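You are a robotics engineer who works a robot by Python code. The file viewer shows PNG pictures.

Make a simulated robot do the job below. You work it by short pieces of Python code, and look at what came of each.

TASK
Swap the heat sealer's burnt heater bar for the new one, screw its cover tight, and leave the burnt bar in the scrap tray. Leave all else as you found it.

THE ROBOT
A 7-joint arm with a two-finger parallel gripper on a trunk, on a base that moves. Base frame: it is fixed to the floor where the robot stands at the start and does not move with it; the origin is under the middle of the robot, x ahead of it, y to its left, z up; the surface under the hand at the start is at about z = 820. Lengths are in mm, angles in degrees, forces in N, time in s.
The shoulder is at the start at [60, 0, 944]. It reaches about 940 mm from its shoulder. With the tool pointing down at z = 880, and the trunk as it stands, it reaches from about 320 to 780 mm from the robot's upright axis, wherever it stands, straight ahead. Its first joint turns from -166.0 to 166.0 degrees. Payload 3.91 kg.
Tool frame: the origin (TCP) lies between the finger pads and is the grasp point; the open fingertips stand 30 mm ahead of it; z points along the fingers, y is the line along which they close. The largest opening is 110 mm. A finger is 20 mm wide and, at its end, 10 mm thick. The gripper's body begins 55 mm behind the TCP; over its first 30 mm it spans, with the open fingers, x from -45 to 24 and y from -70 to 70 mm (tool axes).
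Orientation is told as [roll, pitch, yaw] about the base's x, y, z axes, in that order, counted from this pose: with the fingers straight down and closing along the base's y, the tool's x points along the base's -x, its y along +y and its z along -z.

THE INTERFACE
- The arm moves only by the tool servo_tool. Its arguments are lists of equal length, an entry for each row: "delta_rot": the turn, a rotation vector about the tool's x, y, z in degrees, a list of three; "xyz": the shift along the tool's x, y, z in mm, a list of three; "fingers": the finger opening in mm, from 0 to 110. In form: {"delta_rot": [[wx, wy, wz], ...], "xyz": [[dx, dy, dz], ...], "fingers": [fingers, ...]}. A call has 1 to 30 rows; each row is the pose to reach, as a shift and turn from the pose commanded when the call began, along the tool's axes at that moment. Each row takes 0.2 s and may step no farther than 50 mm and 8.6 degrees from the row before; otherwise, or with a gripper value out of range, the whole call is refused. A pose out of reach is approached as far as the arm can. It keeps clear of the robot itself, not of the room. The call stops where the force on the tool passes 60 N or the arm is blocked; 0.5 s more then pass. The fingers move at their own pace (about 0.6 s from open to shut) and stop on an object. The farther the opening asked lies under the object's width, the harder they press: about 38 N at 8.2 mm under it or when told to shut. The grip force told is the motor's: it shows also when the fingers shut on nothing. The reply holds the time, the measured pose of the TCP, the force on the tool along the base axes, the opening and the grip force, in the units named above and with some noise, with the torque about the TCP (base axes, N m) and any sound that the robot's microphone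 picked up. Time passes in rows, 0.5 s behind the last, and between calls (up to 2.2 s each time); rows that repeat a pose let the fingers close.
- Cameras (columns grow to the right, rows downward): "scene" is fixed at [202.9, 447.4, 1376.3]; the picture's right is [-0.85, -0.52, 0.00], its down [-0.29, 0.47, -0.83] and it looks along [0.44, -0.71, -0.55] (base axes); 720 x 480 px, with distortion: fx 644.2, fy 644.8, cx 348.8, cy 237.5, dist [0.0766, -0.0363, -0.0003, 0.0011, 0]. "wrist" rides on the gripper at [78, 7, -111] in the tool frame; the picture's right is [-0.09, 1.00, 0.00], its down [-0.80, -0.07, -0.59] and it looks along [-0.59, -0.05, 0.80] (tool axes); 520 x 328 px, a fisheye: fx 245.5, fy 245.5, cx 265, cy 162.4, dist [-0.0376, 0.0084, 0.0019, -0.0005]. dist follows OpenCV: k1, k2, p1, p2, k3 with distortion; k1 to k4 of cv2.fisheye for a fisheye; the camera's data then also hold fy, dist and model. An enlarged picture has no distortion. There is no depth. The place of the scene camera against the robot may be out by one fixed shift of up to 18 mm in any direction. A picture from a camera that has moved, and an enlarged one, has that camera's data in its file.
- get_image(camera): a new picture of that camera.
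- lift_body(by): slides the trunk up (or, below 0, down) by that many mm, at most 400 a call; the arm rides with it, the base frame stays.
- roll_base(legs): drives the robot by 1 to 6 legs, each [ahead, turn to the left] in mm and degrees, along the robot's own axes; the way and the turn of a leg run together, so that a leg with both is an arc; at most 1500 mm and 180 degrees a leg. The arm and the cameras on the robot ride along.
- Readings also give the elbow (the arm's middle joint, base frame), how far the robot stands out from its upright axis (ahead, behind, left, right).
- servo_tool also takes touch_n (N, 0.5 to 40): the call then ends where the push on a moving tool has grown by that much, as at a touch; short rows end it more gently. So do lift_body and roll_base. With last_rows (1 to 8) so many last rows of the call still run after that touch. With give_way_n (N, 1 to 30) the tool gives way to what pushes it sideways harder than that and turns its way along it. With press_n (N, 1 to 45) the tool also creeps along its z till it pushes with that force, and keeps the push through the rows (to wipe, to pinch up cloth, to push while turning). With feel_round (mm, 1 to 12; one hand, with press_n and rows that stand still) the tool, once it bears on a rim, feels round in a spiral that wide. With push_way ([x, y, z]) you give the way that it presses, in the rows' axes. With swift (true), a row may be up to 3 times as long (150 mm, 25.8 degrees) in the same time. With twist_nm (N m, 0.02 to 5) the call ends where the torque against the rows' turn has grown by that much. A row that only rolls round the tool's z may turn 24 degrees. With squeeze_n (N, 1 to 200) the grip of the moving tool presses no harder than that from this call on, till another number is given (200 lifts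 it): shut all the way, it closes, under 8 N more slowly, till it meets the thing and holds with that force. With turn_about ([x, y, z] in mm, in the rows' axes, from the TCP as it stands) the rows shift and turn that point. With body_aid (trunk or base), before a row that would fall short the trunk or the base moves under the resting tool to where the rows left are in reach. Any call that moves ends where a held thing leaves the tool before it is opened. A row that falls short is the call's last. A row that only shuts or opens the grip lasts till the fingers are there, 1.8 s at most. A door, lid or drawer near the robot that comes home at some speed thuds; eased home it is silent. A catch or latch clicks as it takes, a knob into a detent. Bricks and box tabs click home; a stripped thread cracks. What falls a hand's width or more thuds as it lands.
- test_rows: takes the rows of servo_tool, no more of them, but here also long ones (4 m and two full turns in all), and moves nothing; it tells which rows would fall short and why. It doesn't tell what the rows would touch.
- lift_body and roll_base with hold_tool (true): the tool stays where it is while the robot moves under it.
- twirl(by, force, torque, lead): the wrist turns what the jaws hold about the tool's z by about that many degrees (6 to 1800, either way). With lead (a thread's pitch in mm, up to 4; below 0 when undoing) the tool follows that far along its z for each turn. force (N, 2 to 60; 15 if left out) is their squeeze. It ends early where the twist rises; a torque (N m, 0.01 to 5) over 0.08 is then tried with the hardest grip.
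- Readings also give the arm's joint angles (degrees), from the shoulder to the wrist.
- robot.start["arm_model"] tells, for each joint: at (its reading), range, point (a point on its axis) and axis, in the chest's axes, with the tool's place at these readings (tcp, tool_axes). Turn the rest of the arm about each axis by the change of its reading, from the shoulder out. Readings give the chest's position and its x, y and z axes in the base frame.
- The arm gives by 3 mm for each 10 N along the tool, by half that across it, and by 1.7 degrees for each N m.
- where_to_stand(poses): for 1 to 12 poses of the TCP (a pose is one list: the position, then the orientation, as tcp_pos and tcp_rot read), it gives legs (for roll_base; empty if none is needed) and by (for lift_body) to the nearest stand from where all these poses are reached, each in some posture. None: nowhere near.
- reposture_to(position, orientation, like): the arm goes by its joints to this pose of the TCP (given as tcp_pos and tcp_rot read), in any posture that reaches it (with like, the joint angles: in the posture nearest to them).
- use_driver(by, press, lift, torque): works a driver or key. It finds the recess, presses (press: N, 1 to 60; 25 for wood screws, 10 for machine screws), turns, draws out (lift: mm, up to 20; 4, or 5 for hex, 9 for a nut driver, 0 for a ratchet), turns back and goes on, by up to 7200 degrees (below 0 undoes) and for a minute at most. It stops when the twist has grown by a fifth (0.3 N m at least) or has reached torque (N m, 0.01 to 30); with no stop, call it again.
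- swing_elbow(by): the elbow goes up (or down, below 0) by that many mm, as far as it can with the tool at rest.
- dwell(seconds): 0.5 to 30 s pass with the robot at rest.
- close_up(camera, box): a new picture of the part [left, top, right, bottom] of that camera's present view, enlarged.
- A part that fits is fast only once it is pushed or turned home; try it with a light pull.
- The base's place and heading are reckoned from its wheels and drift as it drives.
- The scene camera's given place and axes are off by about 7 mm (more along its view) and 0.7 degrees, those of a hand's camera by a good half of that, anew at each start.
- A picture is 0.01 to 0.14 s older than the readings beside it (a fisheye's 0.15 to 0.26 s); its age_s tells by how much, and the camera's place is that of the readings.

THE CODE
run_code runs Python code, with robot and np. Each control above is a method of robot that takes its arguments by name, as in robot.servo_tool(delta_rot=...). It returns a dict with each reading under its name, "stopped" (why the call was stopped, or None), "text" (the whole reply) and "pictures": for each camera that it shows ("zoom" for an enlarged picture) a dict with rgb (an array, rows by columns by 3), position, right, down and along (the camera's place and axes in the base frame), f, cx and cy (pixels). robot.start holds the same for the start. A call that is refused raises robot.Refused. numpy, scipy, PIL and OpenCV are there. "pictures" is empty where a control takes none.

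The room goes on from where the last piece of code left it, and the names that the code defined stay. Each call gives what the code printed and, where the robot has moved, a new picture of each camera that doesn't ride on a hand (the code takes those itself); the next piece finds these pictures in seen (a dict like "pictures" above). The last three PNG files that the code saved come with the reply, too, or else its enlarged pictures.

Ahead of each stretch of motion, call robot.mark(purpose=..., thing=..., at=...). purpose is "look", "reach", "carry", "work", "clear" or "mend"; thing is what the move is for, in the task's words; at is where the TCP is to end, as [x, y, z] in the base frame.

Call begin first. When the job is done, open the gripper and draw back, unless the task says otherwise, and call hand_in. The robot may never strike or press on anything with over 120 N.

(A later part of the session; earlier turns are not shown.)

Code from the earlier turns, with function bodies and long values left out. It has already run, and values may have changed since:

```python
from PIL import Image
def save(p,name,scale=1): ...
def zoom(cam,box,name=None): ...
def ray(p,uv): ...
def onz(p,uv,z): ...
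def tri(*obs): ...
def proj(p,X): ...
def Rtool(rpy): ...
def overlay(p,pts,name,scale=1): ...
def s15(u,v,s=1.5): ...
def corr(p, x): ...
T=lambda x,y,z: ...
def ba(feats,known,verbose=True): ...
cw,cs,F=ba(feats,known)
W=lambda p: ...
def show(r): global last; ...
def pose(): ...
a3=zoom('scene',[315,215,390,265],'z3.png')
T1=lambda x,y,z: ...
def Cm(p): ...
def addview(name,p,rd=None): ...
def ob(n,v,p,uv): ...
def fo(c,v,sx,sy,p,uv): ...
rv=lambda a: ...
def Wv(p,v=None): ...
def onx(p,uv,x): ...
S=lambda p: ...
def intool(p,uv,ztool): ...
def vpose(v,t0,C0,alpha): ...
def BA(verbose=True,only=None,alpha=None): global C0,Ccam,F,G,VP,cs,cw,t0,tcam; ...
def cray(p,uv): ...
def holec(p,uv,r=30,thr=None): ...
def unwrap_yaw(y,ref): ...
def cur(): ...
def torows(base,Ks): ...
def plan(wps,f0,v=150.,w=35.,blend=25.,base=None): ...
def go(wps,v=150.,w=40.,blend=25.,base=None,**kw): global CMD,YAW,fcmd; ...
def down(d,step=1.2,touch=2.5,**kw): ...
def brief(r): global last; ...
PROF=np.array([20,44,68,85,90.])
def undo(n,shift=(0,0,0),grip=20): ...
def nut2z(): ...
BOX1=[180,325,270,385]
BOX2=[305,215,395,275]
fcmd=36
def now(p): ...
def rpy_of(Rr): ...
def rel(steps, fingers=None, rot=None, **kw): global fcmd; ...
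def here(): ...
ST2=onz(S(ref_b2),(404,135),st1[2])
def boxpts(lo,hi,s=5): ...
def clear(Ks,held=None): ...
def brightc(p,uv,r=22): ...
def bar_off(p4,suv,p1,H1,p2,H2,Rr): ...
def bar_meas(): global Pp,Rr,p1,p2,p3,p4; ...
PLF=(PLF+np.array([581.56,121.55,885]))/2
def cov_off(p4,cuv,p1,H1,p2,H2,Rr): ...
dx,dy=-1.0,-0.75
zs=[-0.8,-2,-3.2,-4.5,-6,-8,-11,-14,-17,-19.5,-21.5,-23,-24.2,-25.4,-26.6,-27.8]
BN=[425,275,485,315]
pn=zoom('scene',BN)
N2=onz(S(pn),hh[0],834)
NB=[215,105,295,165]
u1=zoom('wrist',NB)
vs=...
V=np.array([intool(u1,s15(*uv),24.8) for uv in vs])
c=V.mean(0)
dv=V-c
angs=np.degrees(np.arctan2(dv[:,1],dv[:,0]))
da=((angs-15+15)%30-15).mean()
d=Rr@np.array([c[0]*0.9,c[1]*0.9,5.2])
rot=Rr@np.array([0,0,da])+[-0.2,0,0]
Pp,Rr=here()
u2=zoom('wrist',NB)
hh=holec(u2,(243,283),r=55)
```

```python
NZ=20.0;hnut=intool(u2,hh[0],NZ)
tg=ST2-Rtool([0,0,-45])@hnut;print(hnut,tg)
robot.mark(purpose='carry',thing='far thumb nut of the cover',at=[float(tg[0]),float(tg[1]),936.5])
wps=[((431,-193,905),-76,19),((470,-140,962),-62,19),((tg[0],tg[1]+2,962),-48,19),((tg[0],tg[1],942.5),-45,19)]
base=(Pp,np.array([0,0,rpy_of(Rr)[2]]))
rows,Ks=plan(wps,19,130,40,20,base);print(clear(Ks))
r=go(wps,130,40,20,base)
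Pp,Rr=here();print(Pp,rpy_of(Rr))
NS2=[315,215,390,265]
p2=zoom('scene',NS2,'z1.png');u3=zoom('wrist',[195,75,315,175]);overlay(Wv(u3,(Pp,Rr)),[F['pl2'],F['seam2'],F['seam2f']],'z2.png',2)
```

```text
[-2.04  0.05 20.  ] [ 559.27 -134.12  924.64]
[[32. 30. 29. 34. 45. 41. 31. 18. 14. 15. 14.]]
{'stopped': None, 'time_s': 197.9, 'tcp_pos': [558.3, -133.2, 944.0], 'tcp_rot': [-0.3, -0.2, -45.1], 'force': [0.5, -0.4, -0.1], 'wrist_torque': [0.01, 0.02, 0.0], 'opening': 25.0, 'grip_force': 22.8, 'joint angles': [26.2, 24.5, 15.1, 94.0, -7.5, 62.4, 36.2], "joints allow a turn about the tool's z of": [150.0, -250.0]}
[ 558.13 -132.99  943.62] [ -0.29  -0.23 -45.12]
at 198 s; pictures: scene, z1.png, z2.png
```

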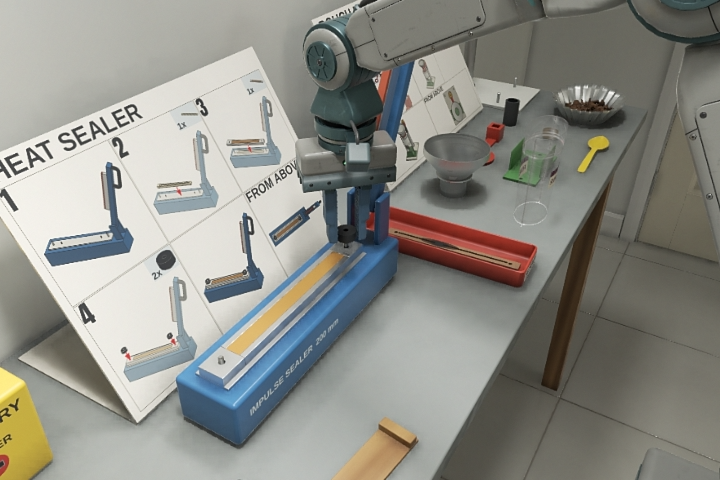

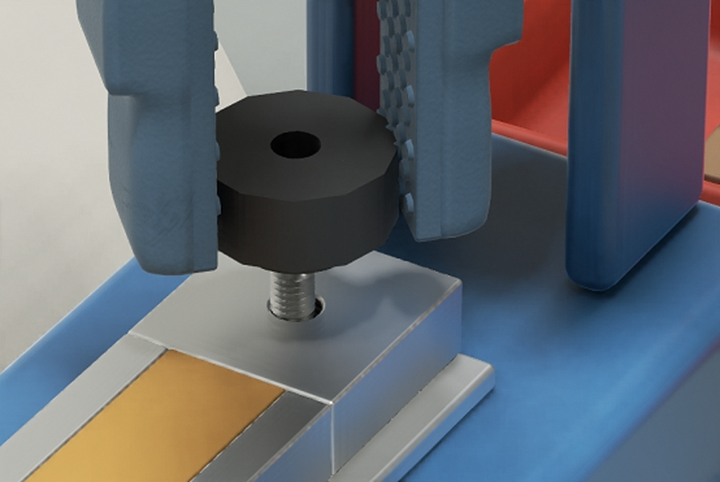

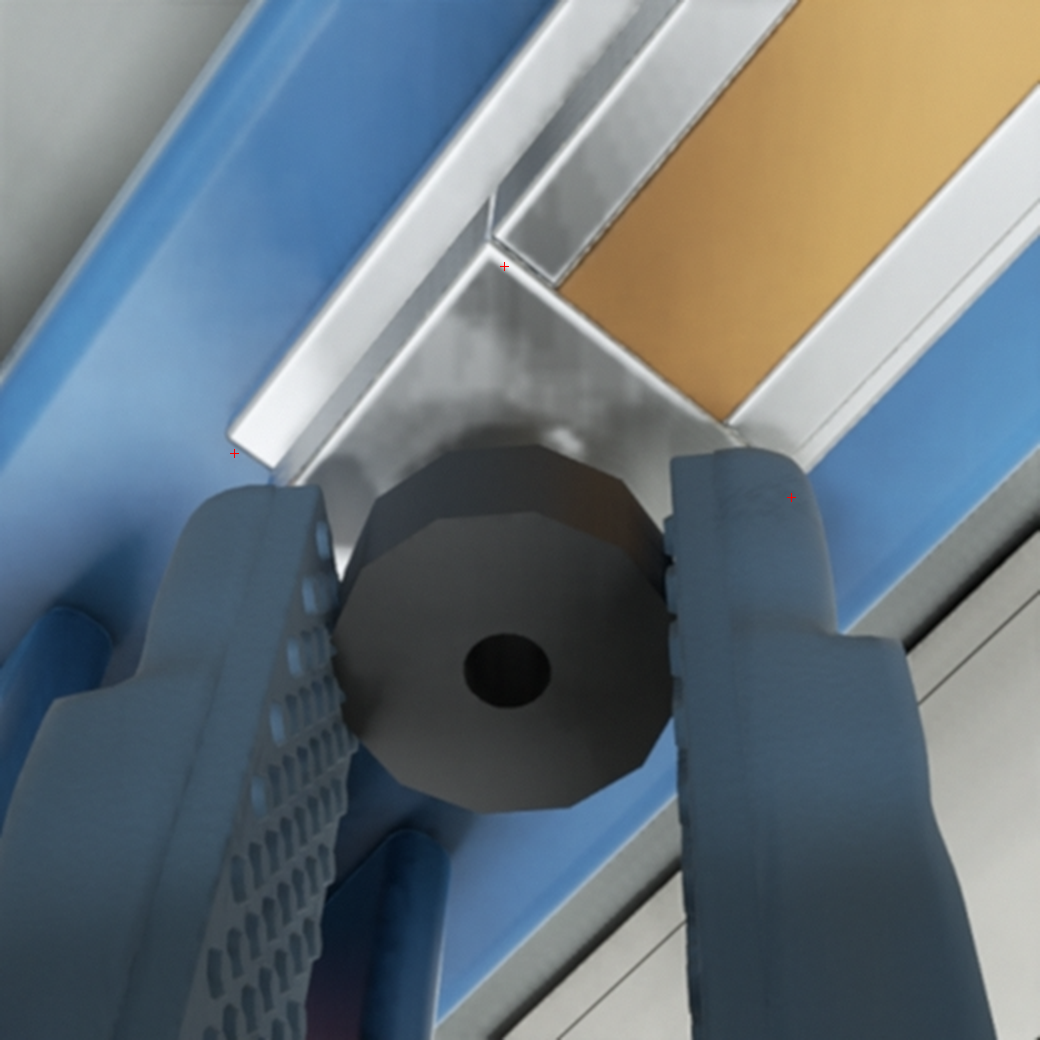

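```python
Rref=Rtool([0,0.3,-44.5]);N2W=np.array([560.85,-135.45,916.45])
PL2=N2W+Rref@(intool(u2,s15(16,198),19.6+31.45)-intool(u2,s15(366,435),19.6));print(PL2,F['pl2'])
def nut_off(pw,cuv,CW,ps,H,ST,Rr):
    best=None
    for z in np.arange(910,935,0.05):
        st=intool(pw,cuv,NZ+z-CW[2]);hw=CW+Rr@(hnut-st);hs=onz(S(ps),H,z);e=np.linalg.norm((hw-hs)[:2])
        if abs(z-round(z))<0.02 and abs(z-(Pp[2]-NZ))<2.6: print(round(z),hw-ST,hs-ST)
H=holec(p2,(296,144),r=40)[0];print(H)
nut_off(u3,s15(225,437,2),PL2,p2,H,N2W,Rr);print('readings',Pp+Rr@hnut-N2W)
```

```text
[ 538.91 -152.08  885.02] [ 539.25 -152.27  885.01]
[294.93 144.48]
922 [ 0.16 -0.54  5.43] [-0.01 -0.92  5.55]
923 [ 0.03 -0.04  6.43] [-0.82  0.4   6.55]
924 [-0.11  0.45  7.42] [-1.64  1.72  7.55]
925 [-0.24  0.95  8.42] [-2.45  3.04  8.55]
926 [-0.37  1.44  9.42] [-3.27  4.36  9.55]
readings [-1.27  0.92  7.18]
at 198 s; pictures: none, as the robot has not moved
```

```python
zs=[-1,-2,-3,-4,-5,-6,-7,-8,-9,-10]
r=rel([[0.2,0.0,z] for z in zs],rot=[[0.3,0,0]]*len(zs),touch_n=4)
Pp,Rr=here();print(Pp,rpy_of(Rr))
def nutz(N,zg,box):
    p=zoom('scene',box);uv=proj(S(p),[N[0],N[1],zg]);h=holec(p,uv,r=36);h=holec(p,h[0],r=36);return p,onx(S(p),h[0],N[0]),h[1]
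p,X,a=nutz(N2W,Pp[2]-NZ,NS2);print(X,a);save(p,'z1.png')
```

```text
stopped in row 7: the force on the tool changed by as much as was asked; the commanded pose now lies on the row's line, as far along as the tool got 199.8 [560.0, -133.6, 937.4] [-0.3, 0.2, -45.2] F [-0.1, -0.3, 0.6] T [-0.04, 0.04, -0.02] op 24.9 21.7 elbow [237.8, -79.6, 1273.6] []
[ 559.41 -133.4   937.12] [ -0.28   0.19 -45.25]
[ 560.85 -135.49  916.38] 1097
at 200 s; pictures: scene, z1.png
```

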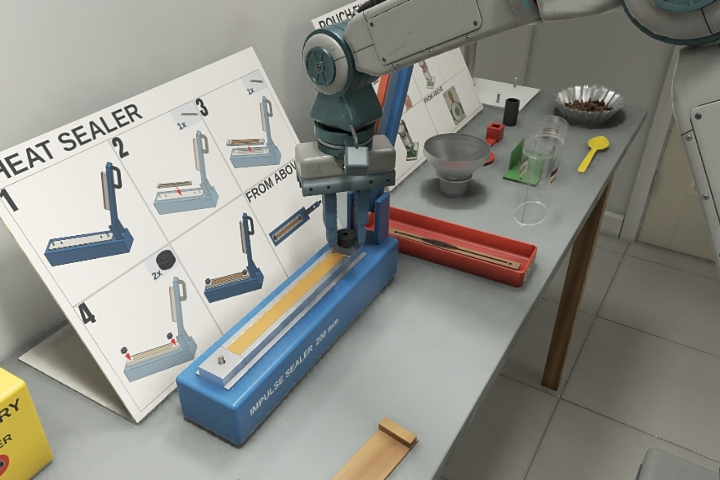

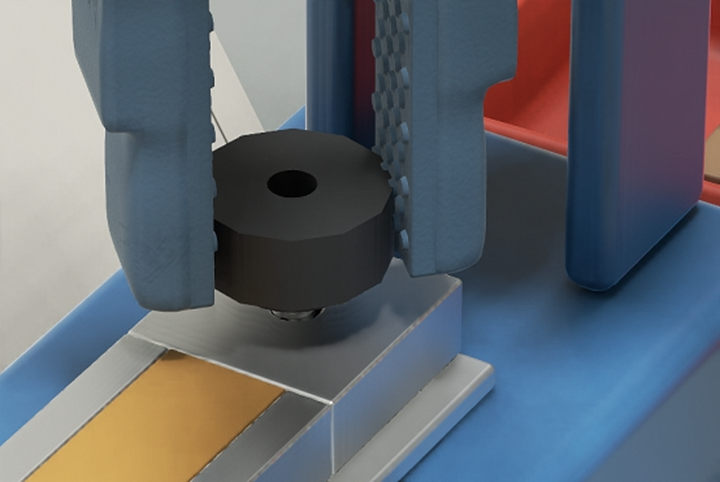

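```python
robot.mark(purpose='work',thing='far thumb nut of the cover',at=[560.8,-135.4,932])
def doup(n,off=(0,0),press=0.0,grip=20,dz=0.0):
    # starts and ends shut at yaw -45; off: nut axis in the tool frame at the start
    o=np.array([off[0],off[1],0.]);xyz=[];dr=[];fg=[]
    for i in range(n):
        z=0.25*i+(dz if i else 0)
        for a in PROF:
            t=(o-rv([0,0,a])@o) if i==0 else o
            xyz.append(t+[0,0,z+a/360+press]);dr.append([0,0,a]);fg.append(grip if i else fcmd)
        xyz.append(xyz[-1]);dr.append([0,0,90]);fg.append(34)
        for a in PROF: xyz.append(o+[0,0,0.25*(i+1)+dz]);dr.append([0,0,90-a]);fg.append(34)
        xyz.append(xyz[-1]);dr.append([0,0,0]);fg.append(grip)
    return brief(robot.servo_tool(xyz=np.array(xyz,float).tolist(),delta_rot=np.array(dr,float).tolist(),fingers=fg))
r=doup(1,(-2.2,0.0),press=1.0,dz=0.5);fcmd=20;ns=1
p,X,a=nutz(N2W,916.2,NS2);print(X,a);save(p,'z1.png')
u2=zoom('wrist',NB);hh=holec(u2,(243,287),r=55);print(hh,intool(u2,hh[0],r['tcp_pos'][2]-X[2]))
```

```text
Traceback (most recent call last):
  File "code59", line 15, in <module>
    r=doup(1,(-2.2,0.0),press=1.0,dz=0.5);fcmd=20;ns=1
  File "code59", line 14, in doup
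    return brief(robot.servo_tool(xyz=np.array(xyz,float).tolist(),delta_rot=np.array(dr,float).tolist(),fingers=fg))
                 ~~~~~~~~~~~~~~~~^^^^^^^^^^^^^^^^^^^^^^^^^^^^^^^^^^^^^^^^^^^^^^^^^^^^^^^^^^^^^^^^^^^^^^^^^^^^^^^^^^^
Refused: row 7 steps farther than a row can; nothing moved
at 200 s; pictures: scene
```

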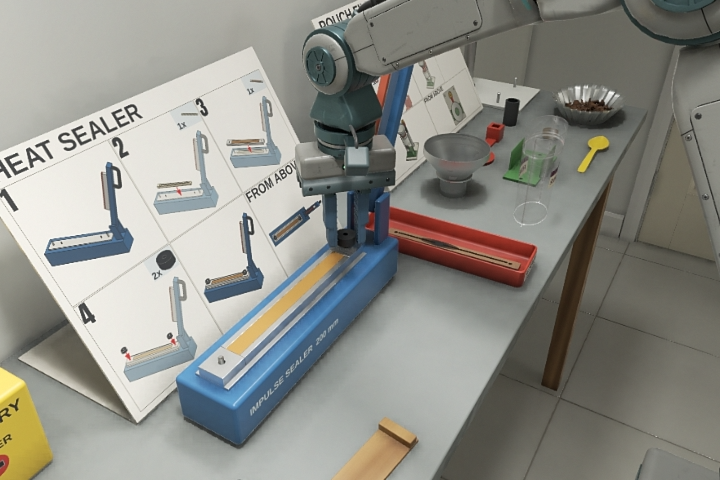

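```python
def doup(n,off=(0,0),press=0.0,grip=20,dz=0.0):
    o=np.array([off[0],off[1],0.]);xyz=[];dr=[];fg=[]
    for i in range(n):
        z=0.25*i+(dz if i else 0)
        for a in PROF:
            t=(o-rv([0,0,a])@o) if i==0 else o
            xyz.append(t+[0,0,z+a/360+press]);dr.append([0,0,a]);fg.append(grip if i else fcmd)
        xyz.append(xyz[-1]);dr.append([0,0,90]);fg.append(34);s=xyz[-1];e=o+[0,0,0.25*(i+1)+dz]
        for a in PROF: xyz.append(s+(e-s)*a/90);dr.append([0,0,90-a]);fg.append(34)
        xyz.append(xyz[-1]);dr.append([0,0,0]);fg.append(grip)
    return brief(robot.servo_tool(xyz=np.array(xyz,float).tolist(),delta_rot=np.array(dr,float).tolist(),fingers=fg))
r=doup(1,(-2.2,0.0),press=1.0,dz=0.5);fcmd=20;ns=1
p,X,a=nutz(N2W,916.2,NS2);print(X,a);save(p,'z1.png')
u2=zoom('wrist',NB);hh=holec(u2,(243,287),r=55);print(hh,intool(u2,hh[0],r['tcp_pos'][2]-X[2]))
```

```text
None 203.3 [561.0, -135.2, 936.7] [0.0, 0.1, -45.1] F [0.0, 1.0, -0.4] T [0.03, -0.02, 0.01] op 24.4 19.3 elbow [242.1, -76.6, 1274.2] []
[ 560.85 -135.5   916.15] 1082
(array([241.64, 274.77]), np.int64(3409)) [ 0.44 -0.01 20.55]
at 203 s; pictures: scene, z1.png
```

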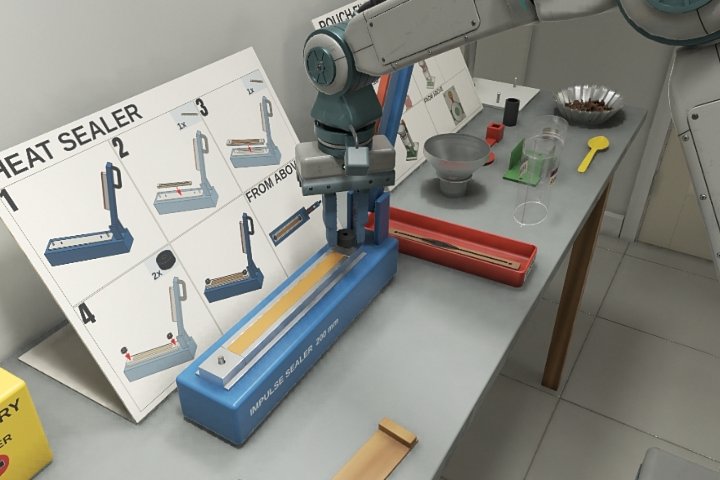

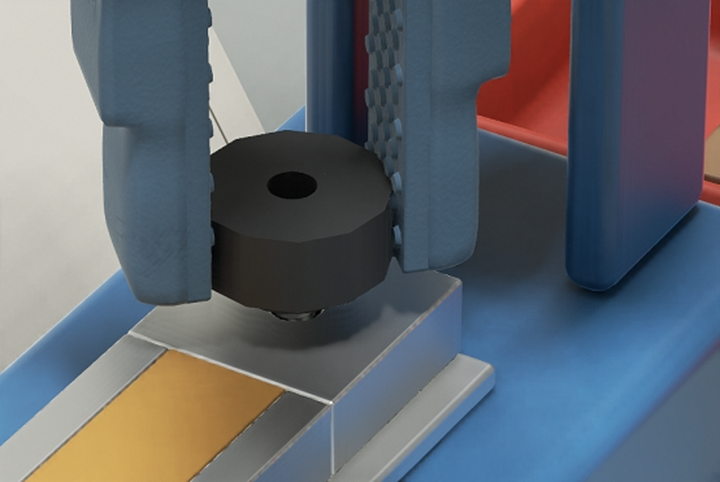

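```python
Z2T=onx(S(a3),holec(a3,(292,209),r=36)[0],N2W[0])[2];print('tight height at first',Z2T)
for k in range(7):
    r=doup(2,dz=0.6 if k==0 else 0);ns+=2
    p,X,a=nutz(N2W,916.4-0.25*ns,NS2);print('   strokes',ns,X,a)
    if r['stopped'] or np.linalg.norm(r['force'])>12 or abs(X[2]-(916.4-0.25*ns))>0.4: break
save(p,'z1.png');u2=zoom('wrist',NB);save(u2,'z2.png',1)
```

```text
tight height at first 912.3328622795966
None 209.9 [560.2, -136.2, 933.5] [0.0, 0.3, -45.1] F [-0.4, -0.8, 0.2] T [0.02, 0.0, 0.0] op 24.4 18.6 elbow [239.3, -79.9, 1273.4] []
   strokes 3 [ 560.85 -135.44  915.71] 1094
None 216.3 [560.2, -136.4, 933.9] [0.2, 0.1, -44.9] F [0.0, 0.4, 0.3] T [0.01, 0.03, 0.03] op 24.9 22.4 elbow [241.1, -78.3, 1276.7] []
   strokes 5 [ 560.85 -135.55  915.15] 1080
None 223.2 [560.9, -136.1, 935.0] [0.0, 0.1, -44.8] F [-0.3, 0.0, 1.2] T [-0.01, -0.03, -0.01] op 25.0 22.6 elbow [241.1, -77.8, 1272.5] []
   strokes 7 [ 560.85 -135.47  914.7 ] 1095
None 230.1 [560.6, -135.7, 934.7] [-0.1, 0.1, -44.9] F [-3.0, -1.8, -0.1] T [0.03, -0.01, -0.02] op 25.1 22.7 elbow [241.2, -79.0, 1271.7] []
   strokes 9 [ 560.85 -135.48  914.2 ] 1098
None 237.0 [561.8, -134.8, 934.0] [0.1, 0.1, -45.1] F [-3.8, -1.2, -0.6] T [0.03, 0.01, -0.04] op 25.7 22.9 elbow [241.1, -78.7, 1272.0] []
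   strokes 11 [ 560.85 -135.49  913.71] 1102
None 244.3 [561.5, -135.4, 932.0] [-0.1, 0.0, -44.7] F [-1.2, -1.2, 0.0] T [-0.01, 0.0, 0.01] op 25.5 23.0 elbow [243.0, -77.7, 1275.0] []
   strokes 13 [ 560.85 -135.48  913.23] 1102
None 251.2 [560.5, -136.3, 932.7] [0.1, -0.1, -45.1] F [2.4, 1.3, -0.6] T [0.01, 0.01, 0.0] op 25.6 23.4 elbow [241.5, -78.5, 1273.4] []
   strokes 15 [ 560.85 -135.47  912.74] 1104
at 251 s; pictures: scene, z1.png, z2.png
```

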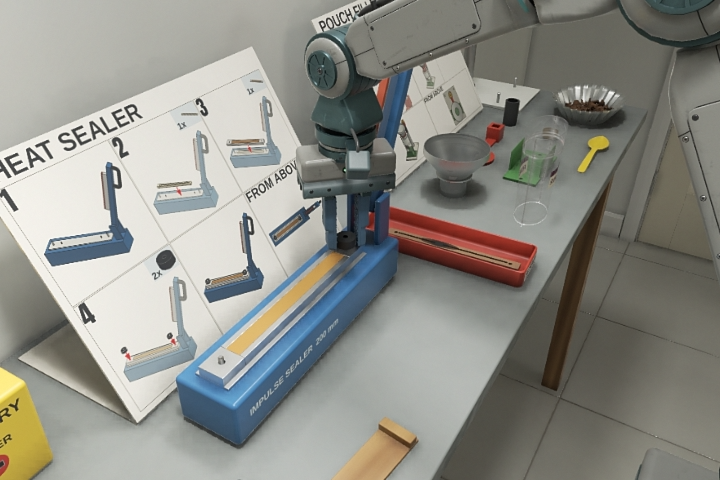

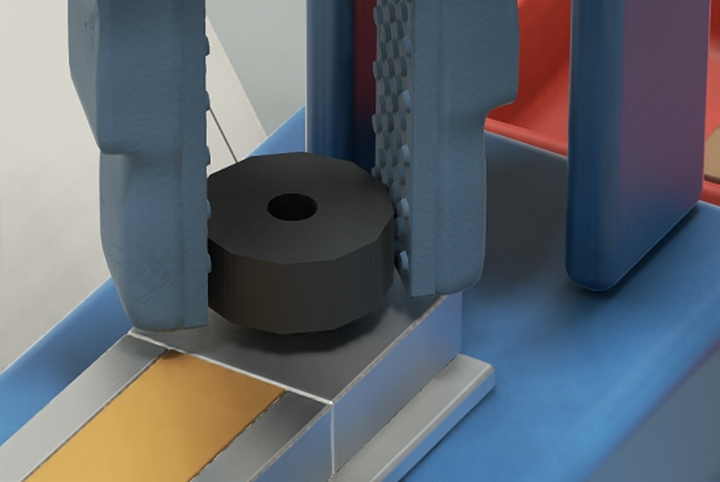

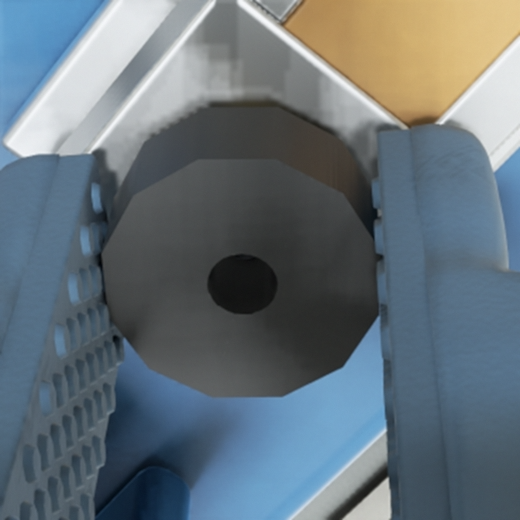

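```python
def turn(angs,tw,grip=16):
    global fcmd
    fcmd=grip
    return brief(robot.servo_tool(xyz=[[0,0,a/360] for a in angs],delta_rot=[[0,0,float(a)] for a in angs],fingers=[grip]*len(angs),twist_nm=tw))
r=turn([12,28,44,58,70,80,86,90],0.2)
u2=zoom('wrist',NB);save(u2,'z2.png',1)
```

```text
None 253.1 [560.5, -136.3, 932.4] [0.0, 0.1, -134.9] F [-2.4, -0.6, -0.1] T [0.01, -0.03, 0.02] op 25.8 37.6 elbow [250.4, -43.5, 1273.2] []
at 253 s; pictures: scene, z2.png
```

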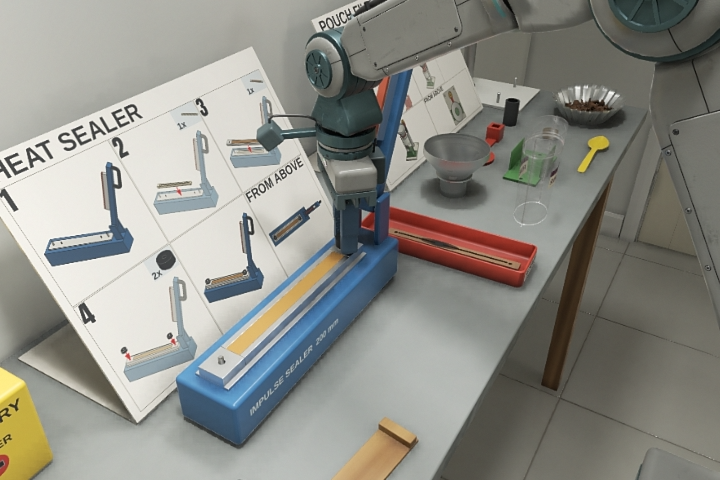

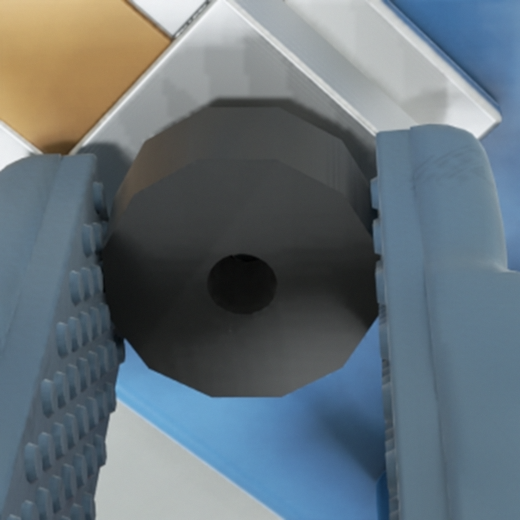

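```python
angs=[0]+list(-PROF*85/90)+[-85]
r=brief(robot.servo_tool(xyz=[[0,0,0.5*a/-85] for a in angs],delta_rot=[[0,0,float(a)] for a in angs],fingers=[34]*6+[16]))
p,X,a=nutz(N2W,912.5,NS2);print(X)
r=turn([3*(i+1) for i in range(28)],0.3)
u2=zoom('wrist',NB);save(u2,'z2.png',1)
```

```text
None 255.5 [560.4, -136.1, 932.2] [0.1, 0.0, -49.9] F [-2.0, -0.6, 0.4] T [-0.01, 0.09, 0.0] op 26.0 38.3 elbow [242.0, -77.2, 1273.1] []
[ 560.85 -135.48  912.52]
stopped in row 17: the torque grew by the amount asked; the commanded pose is now the measured one 260.8 [559.7, -134.4, 932.4] [0.1, 0.1, -97.0] F [-1.8, 0.1, 0.6] T [0.0, 0.25, -0.19] op 26.0 37.6 elbow [247.1, -56.5, 1276.0] []
at 261 s; pictures: scene, z2.png
```

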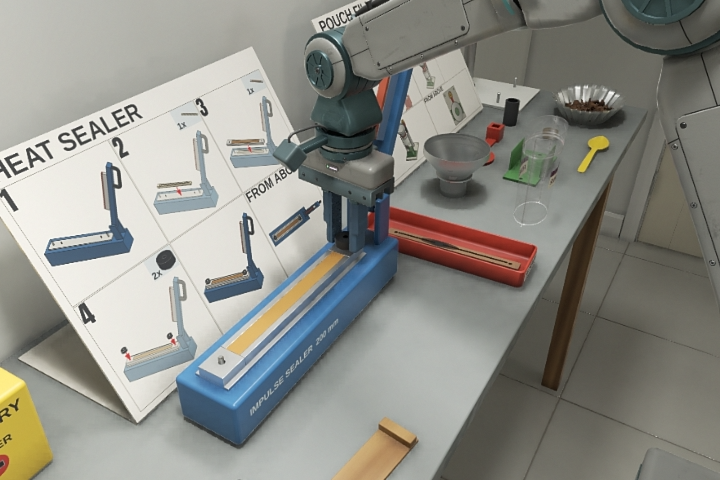

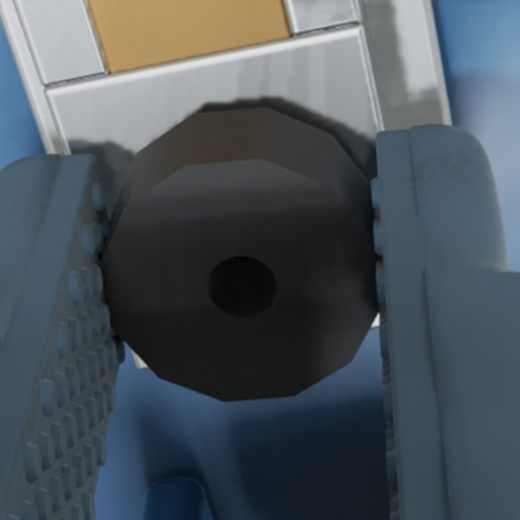

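```python
def nutang(p,vs,z,Rr):
    V=np.array([intool(p,uv,z) for uv in vs]);c=intool(p,holec(p,(243,286),r=50)[0],z);dv=(V-c)@Rr.T
    a=np.degrees(np.arctan2(dv[:,1],dv[:,0]));return np.degrees(np.angle(np.exp(1j*np.radians(a*12)).mean()))/12
print(nutang(u2,[(186,163),(263,158),(332,184),(348,362),(299,397),(226,401),(158,380)],20,Rtool(r['tcp_rot'])))
r=turn([1,2,3,4,5,6],0.62)
u2=zoom('wrist',NB);save(u2,'z2.png',1)
```

```text
9.140534970232531
None 263.6 [559.7, -134.8, 932.4] [0.0, 0.2, -102.0] F [1.1, -0.2, 1.9] T [0.09, 0.29, 0.15] op 25.6 37.3 elbow [245.1, -57.4, 1275.1] []
at 264 s; pictures: scene, z2.png
```

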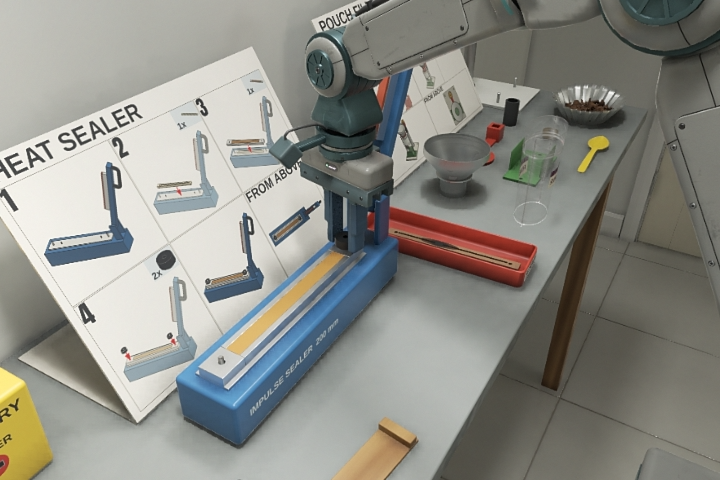

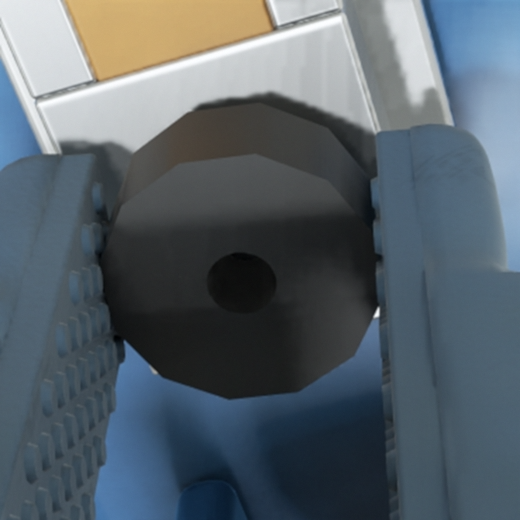

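```python
print(nutang(u2,[(177,165),(254,154),(325,177),(355,355),(307,392),(235,399),(165,381)],20,Rtool(r['tcp_rot'])))
print(r['text'])
u5=zoom('wrist',[225,115,280,160]);g=np.clip(u5['rgb'].astype(float)*2.2,0,255);Image.fromarray(g.astype(np.uint8)).resize((1040,1040),Image.LANCZOS).save('z1.png')
zoom('scene',NS2,'z2.png')
```

```text
7.677821942199924
time_s: 263.6
tcp_pos: [559.7, -134.8, 932.4]
tcp_rot: [0.0, 0.2, -102.0]
force: [1.1, -0.2, 1.9]
wrist_torque: [0.09, 0.29, 0.15]
opening: 25.6
grip_force: 37.3
joint angles: [17.0, 25.0, 2.3, 94.2, -0.8, 60.9, 87.5]
elbow: [245.1, -57.4, 1275.1]
joints allow a turn about the tool's z of: [130.0, -310.0]
trunk travel left (down, up): [-391.0, 219.0]
robot x, y, heading: [1.0, 2.8, 0.1]
stands out: [620.0, 250.0, 258.0, 258.0]
chest position: [0.1, -0.3, 947.7]
chest axes: [[1.0, -0.0002, 0.0001], [0.0002, 1.0, -0.0001], [-0.0001, 0.0001, 1.0]]
at 264 s; pictures: z1.png, z2.png
```

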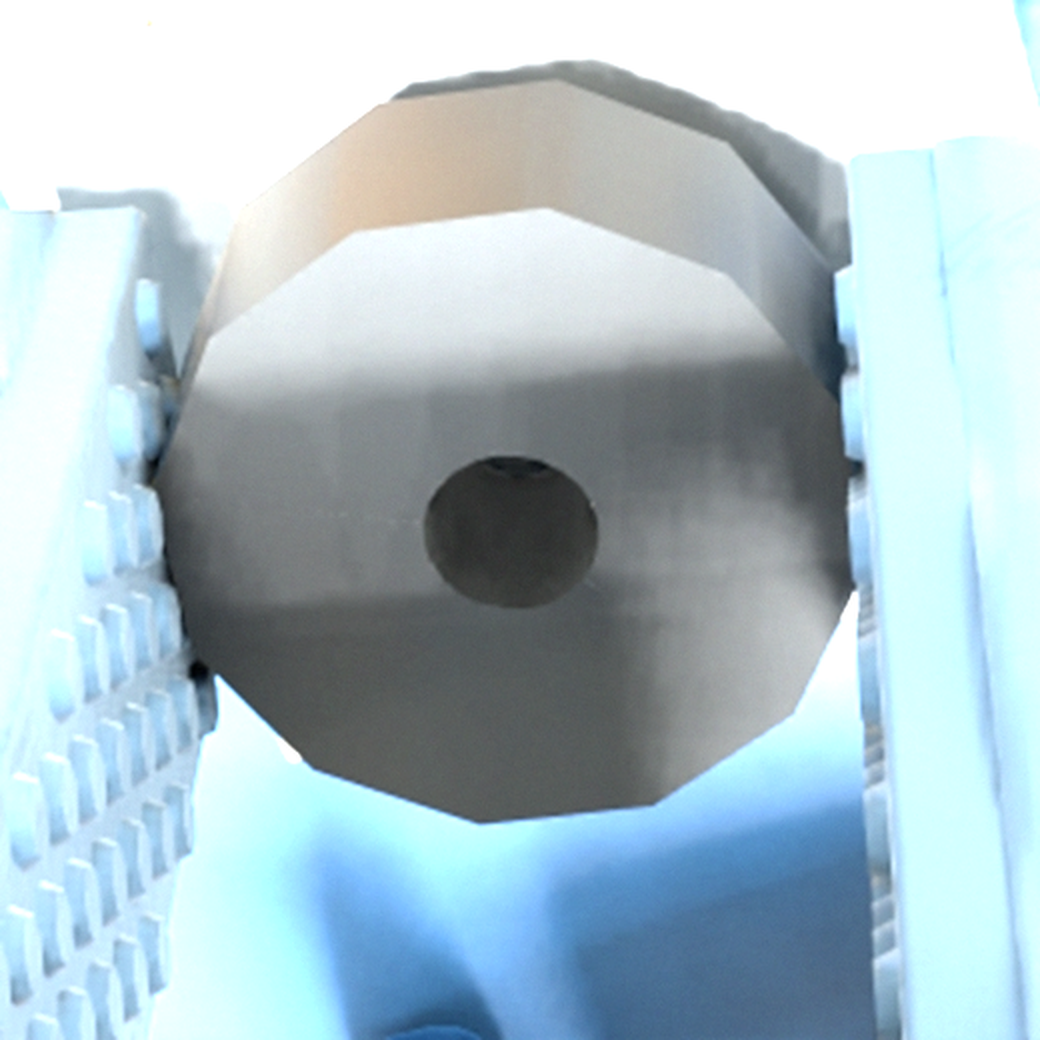

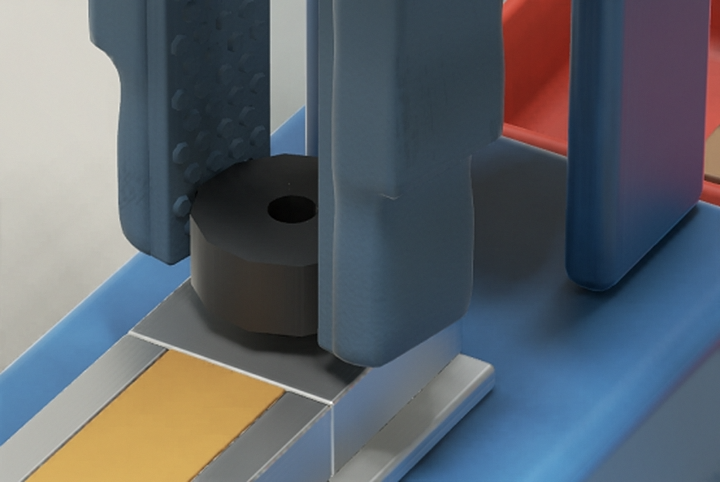

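```python
vs=[(208,338),(356,231),(547,208),(724,274),(793,714),(655,804),(481,823),(315,769)]
def nutang2(p,vs,Rr,z=20):
    V=np.array([intool(p,s15(*uv,2),z) for uv in vs])[:,:2]
    A=np.c_[2*V,np.ones(len(V))];c=np.linalg.lstsq(A,(V**2).sum(1),rcond=None)[0][:2]
    dv=np.c_[V-c,np.zeros(len(V))]@Rr.T;a=np.arctan2(dv[:,1],dv[:,0]);return np.degrees(np.angle(np.exp(1j*a*12).mean()))/12
print(nutang2(u5,vs,now(u5)[1]))
r=turn([2,4.5,7,9.5,12,14],0.3)
u5=zoom('wrist',[225,115,280,160]);g=np.clip(u5['rgb'].astype(float)*2.2,0,255);Image.fromarray(g.astype(np.uint8)).resize((1040,1040),Image.LANCZOS).save('z1.png')
```

```text
6.190274561817816
None 265.6 [559.9, -133.9, 932.1] [0.1, 0.0, -116.2] F [1.1, 0.1, 2.6] T [0.01, -0.02, 0.07] op 24.8 34.1 elbow [246.5, -48.4, 1276.1] []
at 266 s; pictures: scene, z1.png
```

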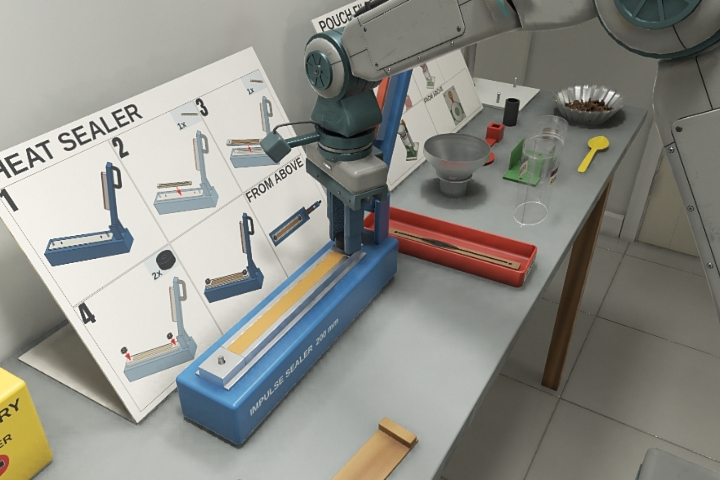

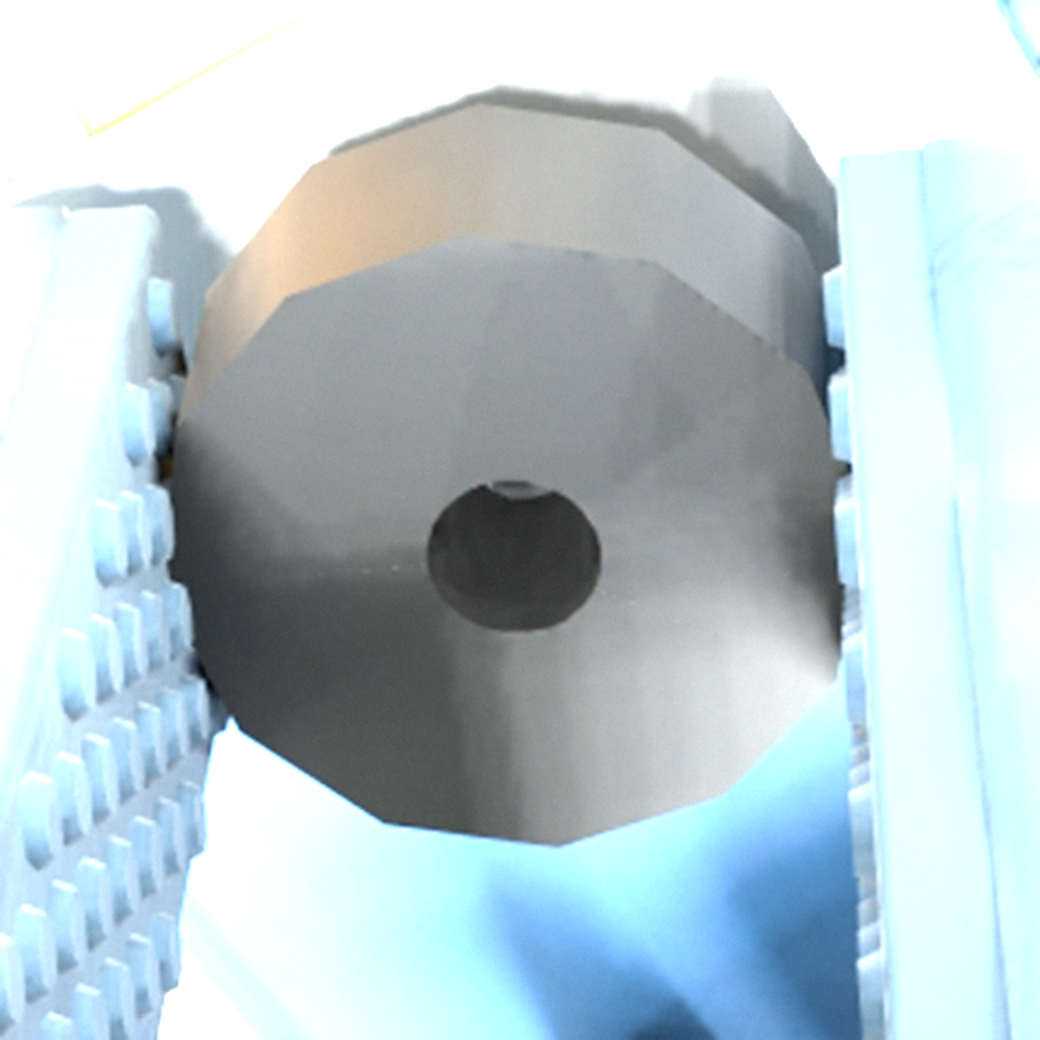

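```python
vs=[(288,296),(465,236),(655,260),(801,364),(729,792),(559,846),(383,823),(237,728)]
print(nutang2(u5,vs,now(u5)[1]))
```

```text
5.105159946966283
at 266 s; pictures: none, as the robot has not moved
```

```python
r=turn([3,6.5,10,13],0.45,grip=12.5)
u5=zoom('wrist',[225,115,280,160]);g=np.clip(u5['rgb'].astype(float)*2.2,0,255);Image.fromarray(g.astype(np.uint8)).resize((1040,1040),Image.LANCZOS).save('z1.png')
print(r['text'][-300:])
```

```text
None 267.1 [560.2, -134.5, 932.1] [0.1, 0.2, -128.7] F [3.3, 0.1, 2.7] T [0.07, 0.08, 0.49] op 24.1 31.6 elbow [248.7, -44.7, 1274.2] []
ints allow a turn about the tool's z of: [110.0, -330.0]
trunk travel left (down, up): [-391.0, 219.0]
robot x, y, heading: [1.0, 2.8, 0.1]
stands out: [639.0, 250.0, 258.0, 258.0]
chest position: [0.3, -0.2, 947.7]
chest axes: [[1.0, 0.0003, -0.0001], [-0.0003, 1.0, -0.0001], [0.0001, 0.0001, 1.0]]
at 267 s; pictures: scene, z1.png
```

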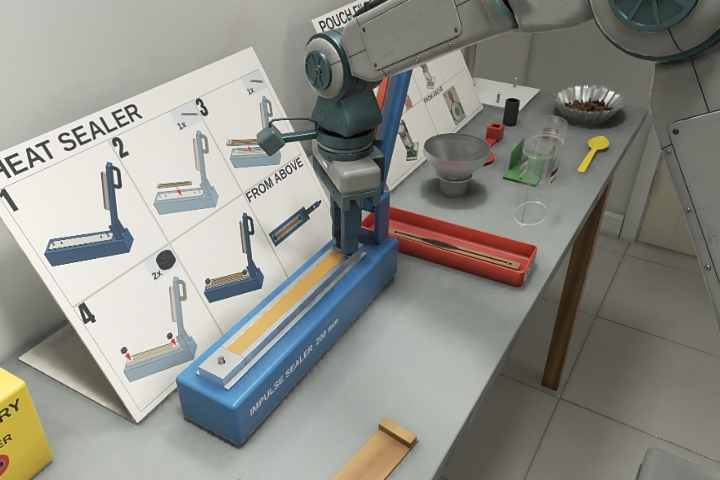

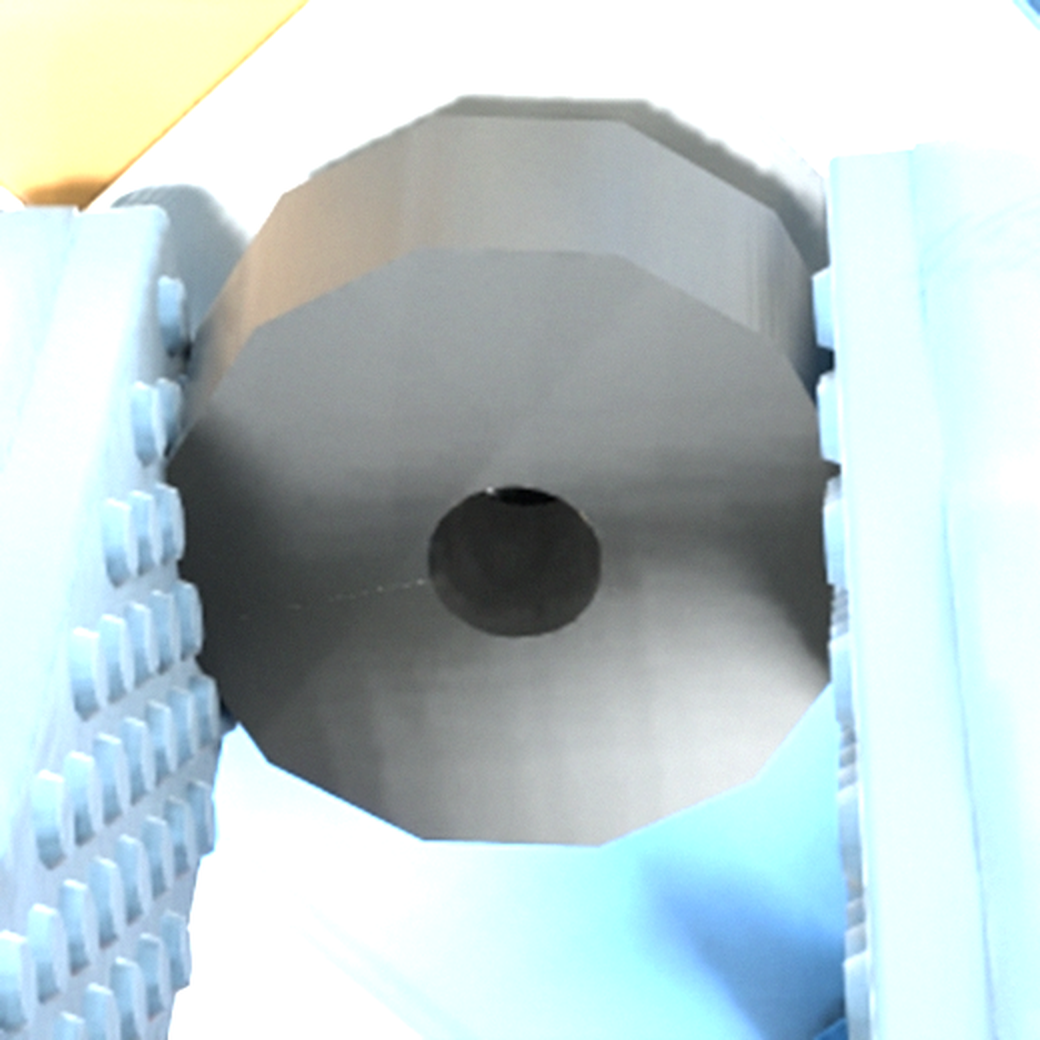

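```python
vs=[(256,328),(416,249),(608,253),(774,340),(756,777),(600,846),(422,840),(268,762)]
print('nut2 angle (0 at first)',nutang2(u5,vs,now(u5)[1]))
YAW=-128.7
robot.mark(purpose='clear',thing='far thumb nut of the cover',at=[560,-130,965])
r=rel([[0,0,0]],fingers=35)
robot.mark(purpose='reach',thing='near thumb nut of the cover',at=[483.6,180.6,853.5])
wps=[((560.3,-134,965),-122,35),((520,40,975),-60,38),((483.6,180.6,935),-12,38),((483.6,180.6,860),0,38)]
rows,Ks=plan(wps,35,170,40,20);print(clear(Ks))
r=go(wps,170,40,20)
Pp,Rr=here();print(Pp,rpy_of(Rr))
u1=zoom('wrist',NB);save(u1,'z1.png',1.5)
```

```text
nut2 angle (0 at first) -0.32799075483947965
None 268.4 [560.2, -134.5, 931.9] [0.1, 0.2, -128.8] F [-0.6, 0.0, -0.7] T [0.0, -0.01, 0.05] op 35.3 0.0 elbow [248.7, -44.7, 1274.2] []
[[13. 21. 42. 57. 58. 60. 61. 62. 62. 56. 49. 43. 39. 39. 38. 33. 31. 31.]]
{'stopped': None, 'time_s': 272.7, 'tcp_pos': [486.0, 181.0, 859.6], 'tcp_rot': [0.1, 0.0, -0.5], 'force': [-0.5, -0.1, -0.8], 'wrist_torque': [0.02, 0.04, 0.0], 'opening': 38.1, 'grip_force': 0.1, 'joint angles': [-2.0, 25.4, 25.9, 110.6, -14.6, 47.3, 36.2], "joints allow a turn about the tool's z of": [200.0, -250.0]}
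[486.34 180.5  859.16] [ 0.13  0.04 -0.47]
at 273 s; pictures: scene, z1.png
```

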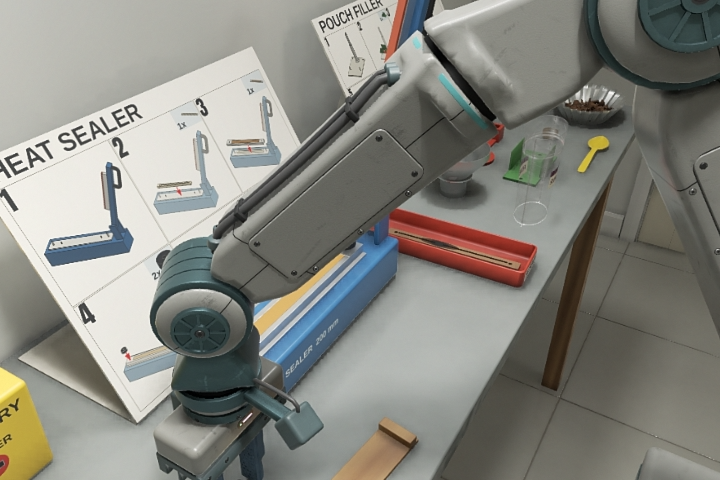

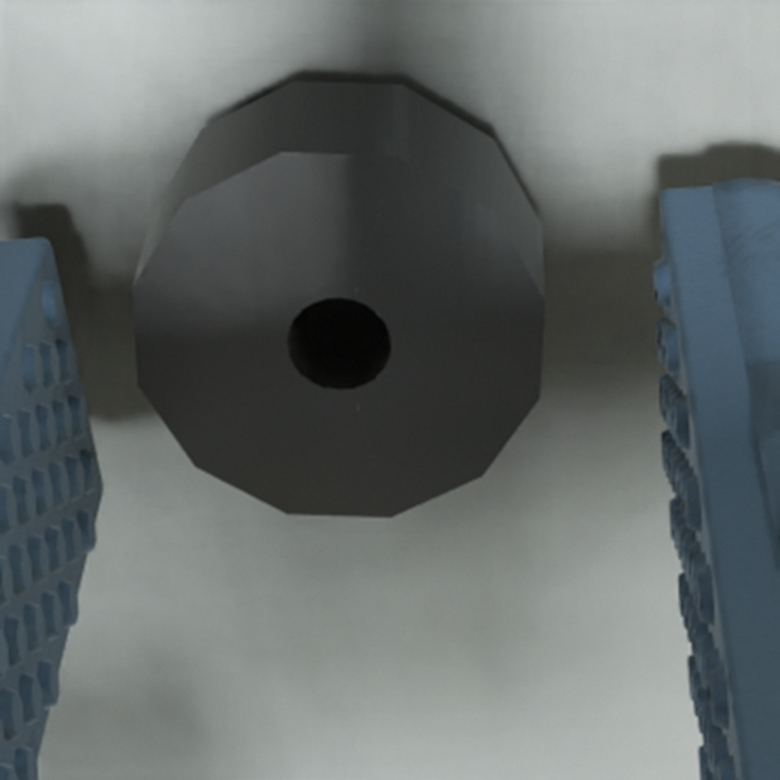

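```python
vs=[(134,287),(138,385),(195,466),(288,513),(392,517),(483,476),(540,396),(545,300),(280,152),(186,200)]
def fitnut(p,vs,s=1.5,z0=25):
    V=np.array([intool(p,s15(*uv,s),z0) for uv in vs])[:,:2];A=np.c_[2*V,np.ones(len(V))];c=np.linalg.lstsq(A,(V**2).sum(1),rcond=None)[0][:2]
    rad=np.linalg.norm(V-c,axis=1).mean();X=tcam+(np.r_[c,z0]-tcam)*13.4/rad;dv=V-c
    return X,np.r_[c,z0],rad,np.degrees(np.angle(np.exp(12j*np.arctan2(dv[:,1],dv[:,0])).mean()))/12
X,c,rad,da=fitnut(u1,vs);print(X,c,rad,da)
c=(X+c)/2
d=Rr@np.array([c[0]*0.75,c[1]*0.75,c[2]-19.8]);rot=Rr@np.array([0,0,da]);print(d,rot)
r=rel([d*0.6,d,d],fingers=[36,33,18],rot=[rot*0.6,rot,rot]);YAW=r['tcp_rot'][2]
Pp,Rr=here();print(Pp,rpy_of(Rr))
u2=zoom('wrist',NB);save(u2,'z1.png',1.5)
NZ=Pp[2]-834
hh=holec(u2,(243,287),r=55);hnut=intool(u2,hh[0],NZ);print(hh,hnut)
```

```text
[ 4.4  -1.14 22.51] [ 3.06 -1.45 25.  ] 13.655586027142382 -8.213734291835163
[-2.81 -0.94 -3.96] [ 0.01 -0.02  8.21]
None 274.3 [485.7, 178.6, 855.9] [0.2, 0.2, 7.5] F [-1.2, 0.4, 0.3] T [0.0, 0.0, 0.03] op 24.8 30.2 elbow [256.4, 22.5, 1273.0] []
[485.41 179.37 855.82] [0.19 0.17 7.5 ]
(array([241.  , 264.97]), np.int64(3285)) [ 0.8  -0.1  21.82]
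at 274 s; pictures: scene, z1.png
```

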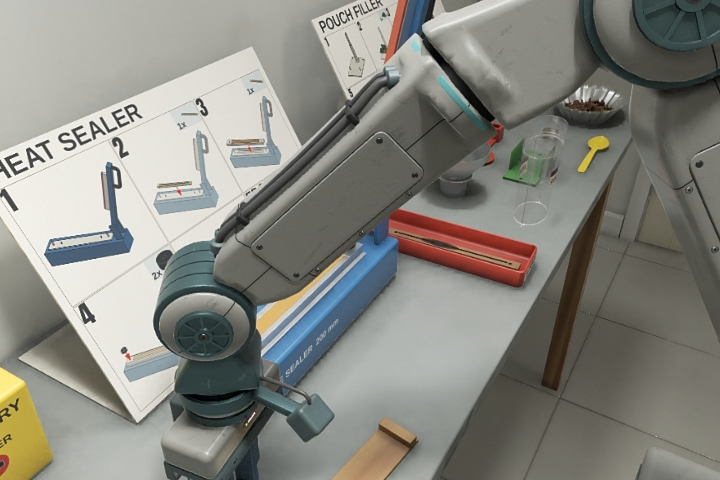

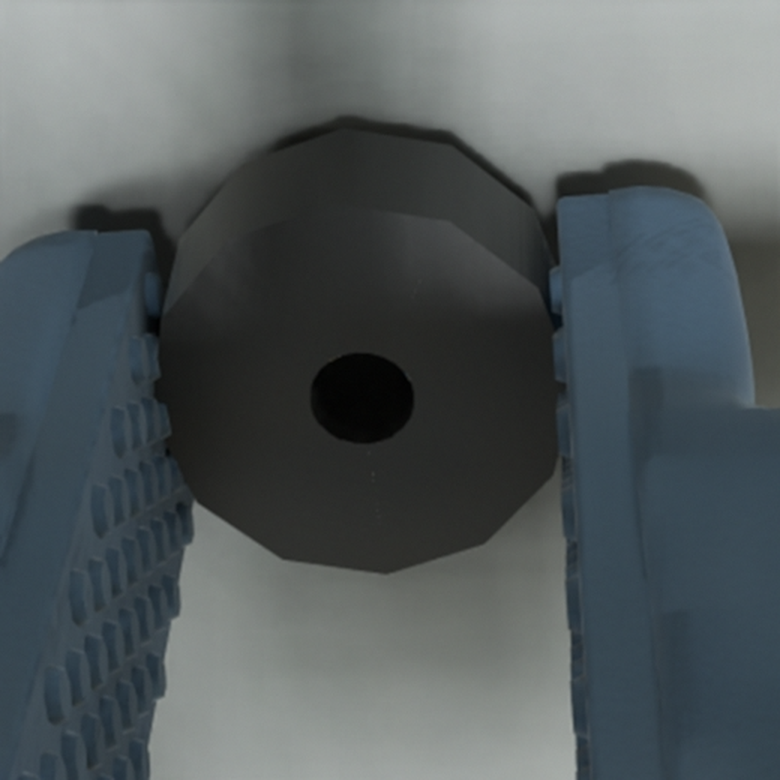

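```python
NZ=21.3;hnut=intool(u2,hh[0],NZ)
N1W=np.array([560.03,104.9,916.4])
tg=N1W-Rtool([0,0,105])@hnut;print(hnut,tg)
robot.mark(purpose='carry',thing='near thumb nut of the cover',at=[float(tg[0]),float(tg[1]),938])
wps=[((485.4,179.4,905),20,18),((500,165,962),55,18),((tg[0],tg[1],962),98,18),((tg[0],tg[1],943.5),105,18)]
base=(Pp+[-0.8,0,-0.3],rpy_of(Rr)*[0.5,0.5,1])
rows,Ks=plan(wps,18,130,40,20,base);print(clear(Ks))
r=go(wps,130,40,20,base)
Pp,Rr=here();print(Pp,rpy_of(Rr))
NS1=[180,325,270,385]
p1=zoom('scene',NS1,'z1.png');u3=zoom('wrist',[195,75,315,175])
SEAMN=F['seam']+[-0.5,0,0];SEAMF=SEAMN+[31.2,0.1,0]
overlay(Wv(u3,(Pp,Rr)),[F['pl'],PLF,SEAMN,SEAMF],'z2.png',2)
```

```text
[ 1.09 -0.04 21.3 ] [559.71 105.94 937.7 ]
[[26. 24. 22. 23. 28. 38. 46. 51. 51. 51. 51. 50. 39. 33.]]
{'stopped': None, 'time_s': 277.6, 'tcp_pos': [561.8, 108.1, 943.0], 'tcp_rot': [0.1, 0.0, 105.0], 'force': [1.0, 0.3, -0.2], 'wrist_torque': [0.01, -0.03, 0.01], 'opening': 24.8, 'grip_force': 30.3, 'joint angles': [22.1, 30.5, 47.7, 94.6, -24.4, 65.9, -73.0], "joints allow a turn about the tool's z of": [270.0, -130.0]}
[560.96 108.1  942.67] [  0.1    0.04 104.92]
at 278 s; pictures: scene, z1.png, z2.png
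```

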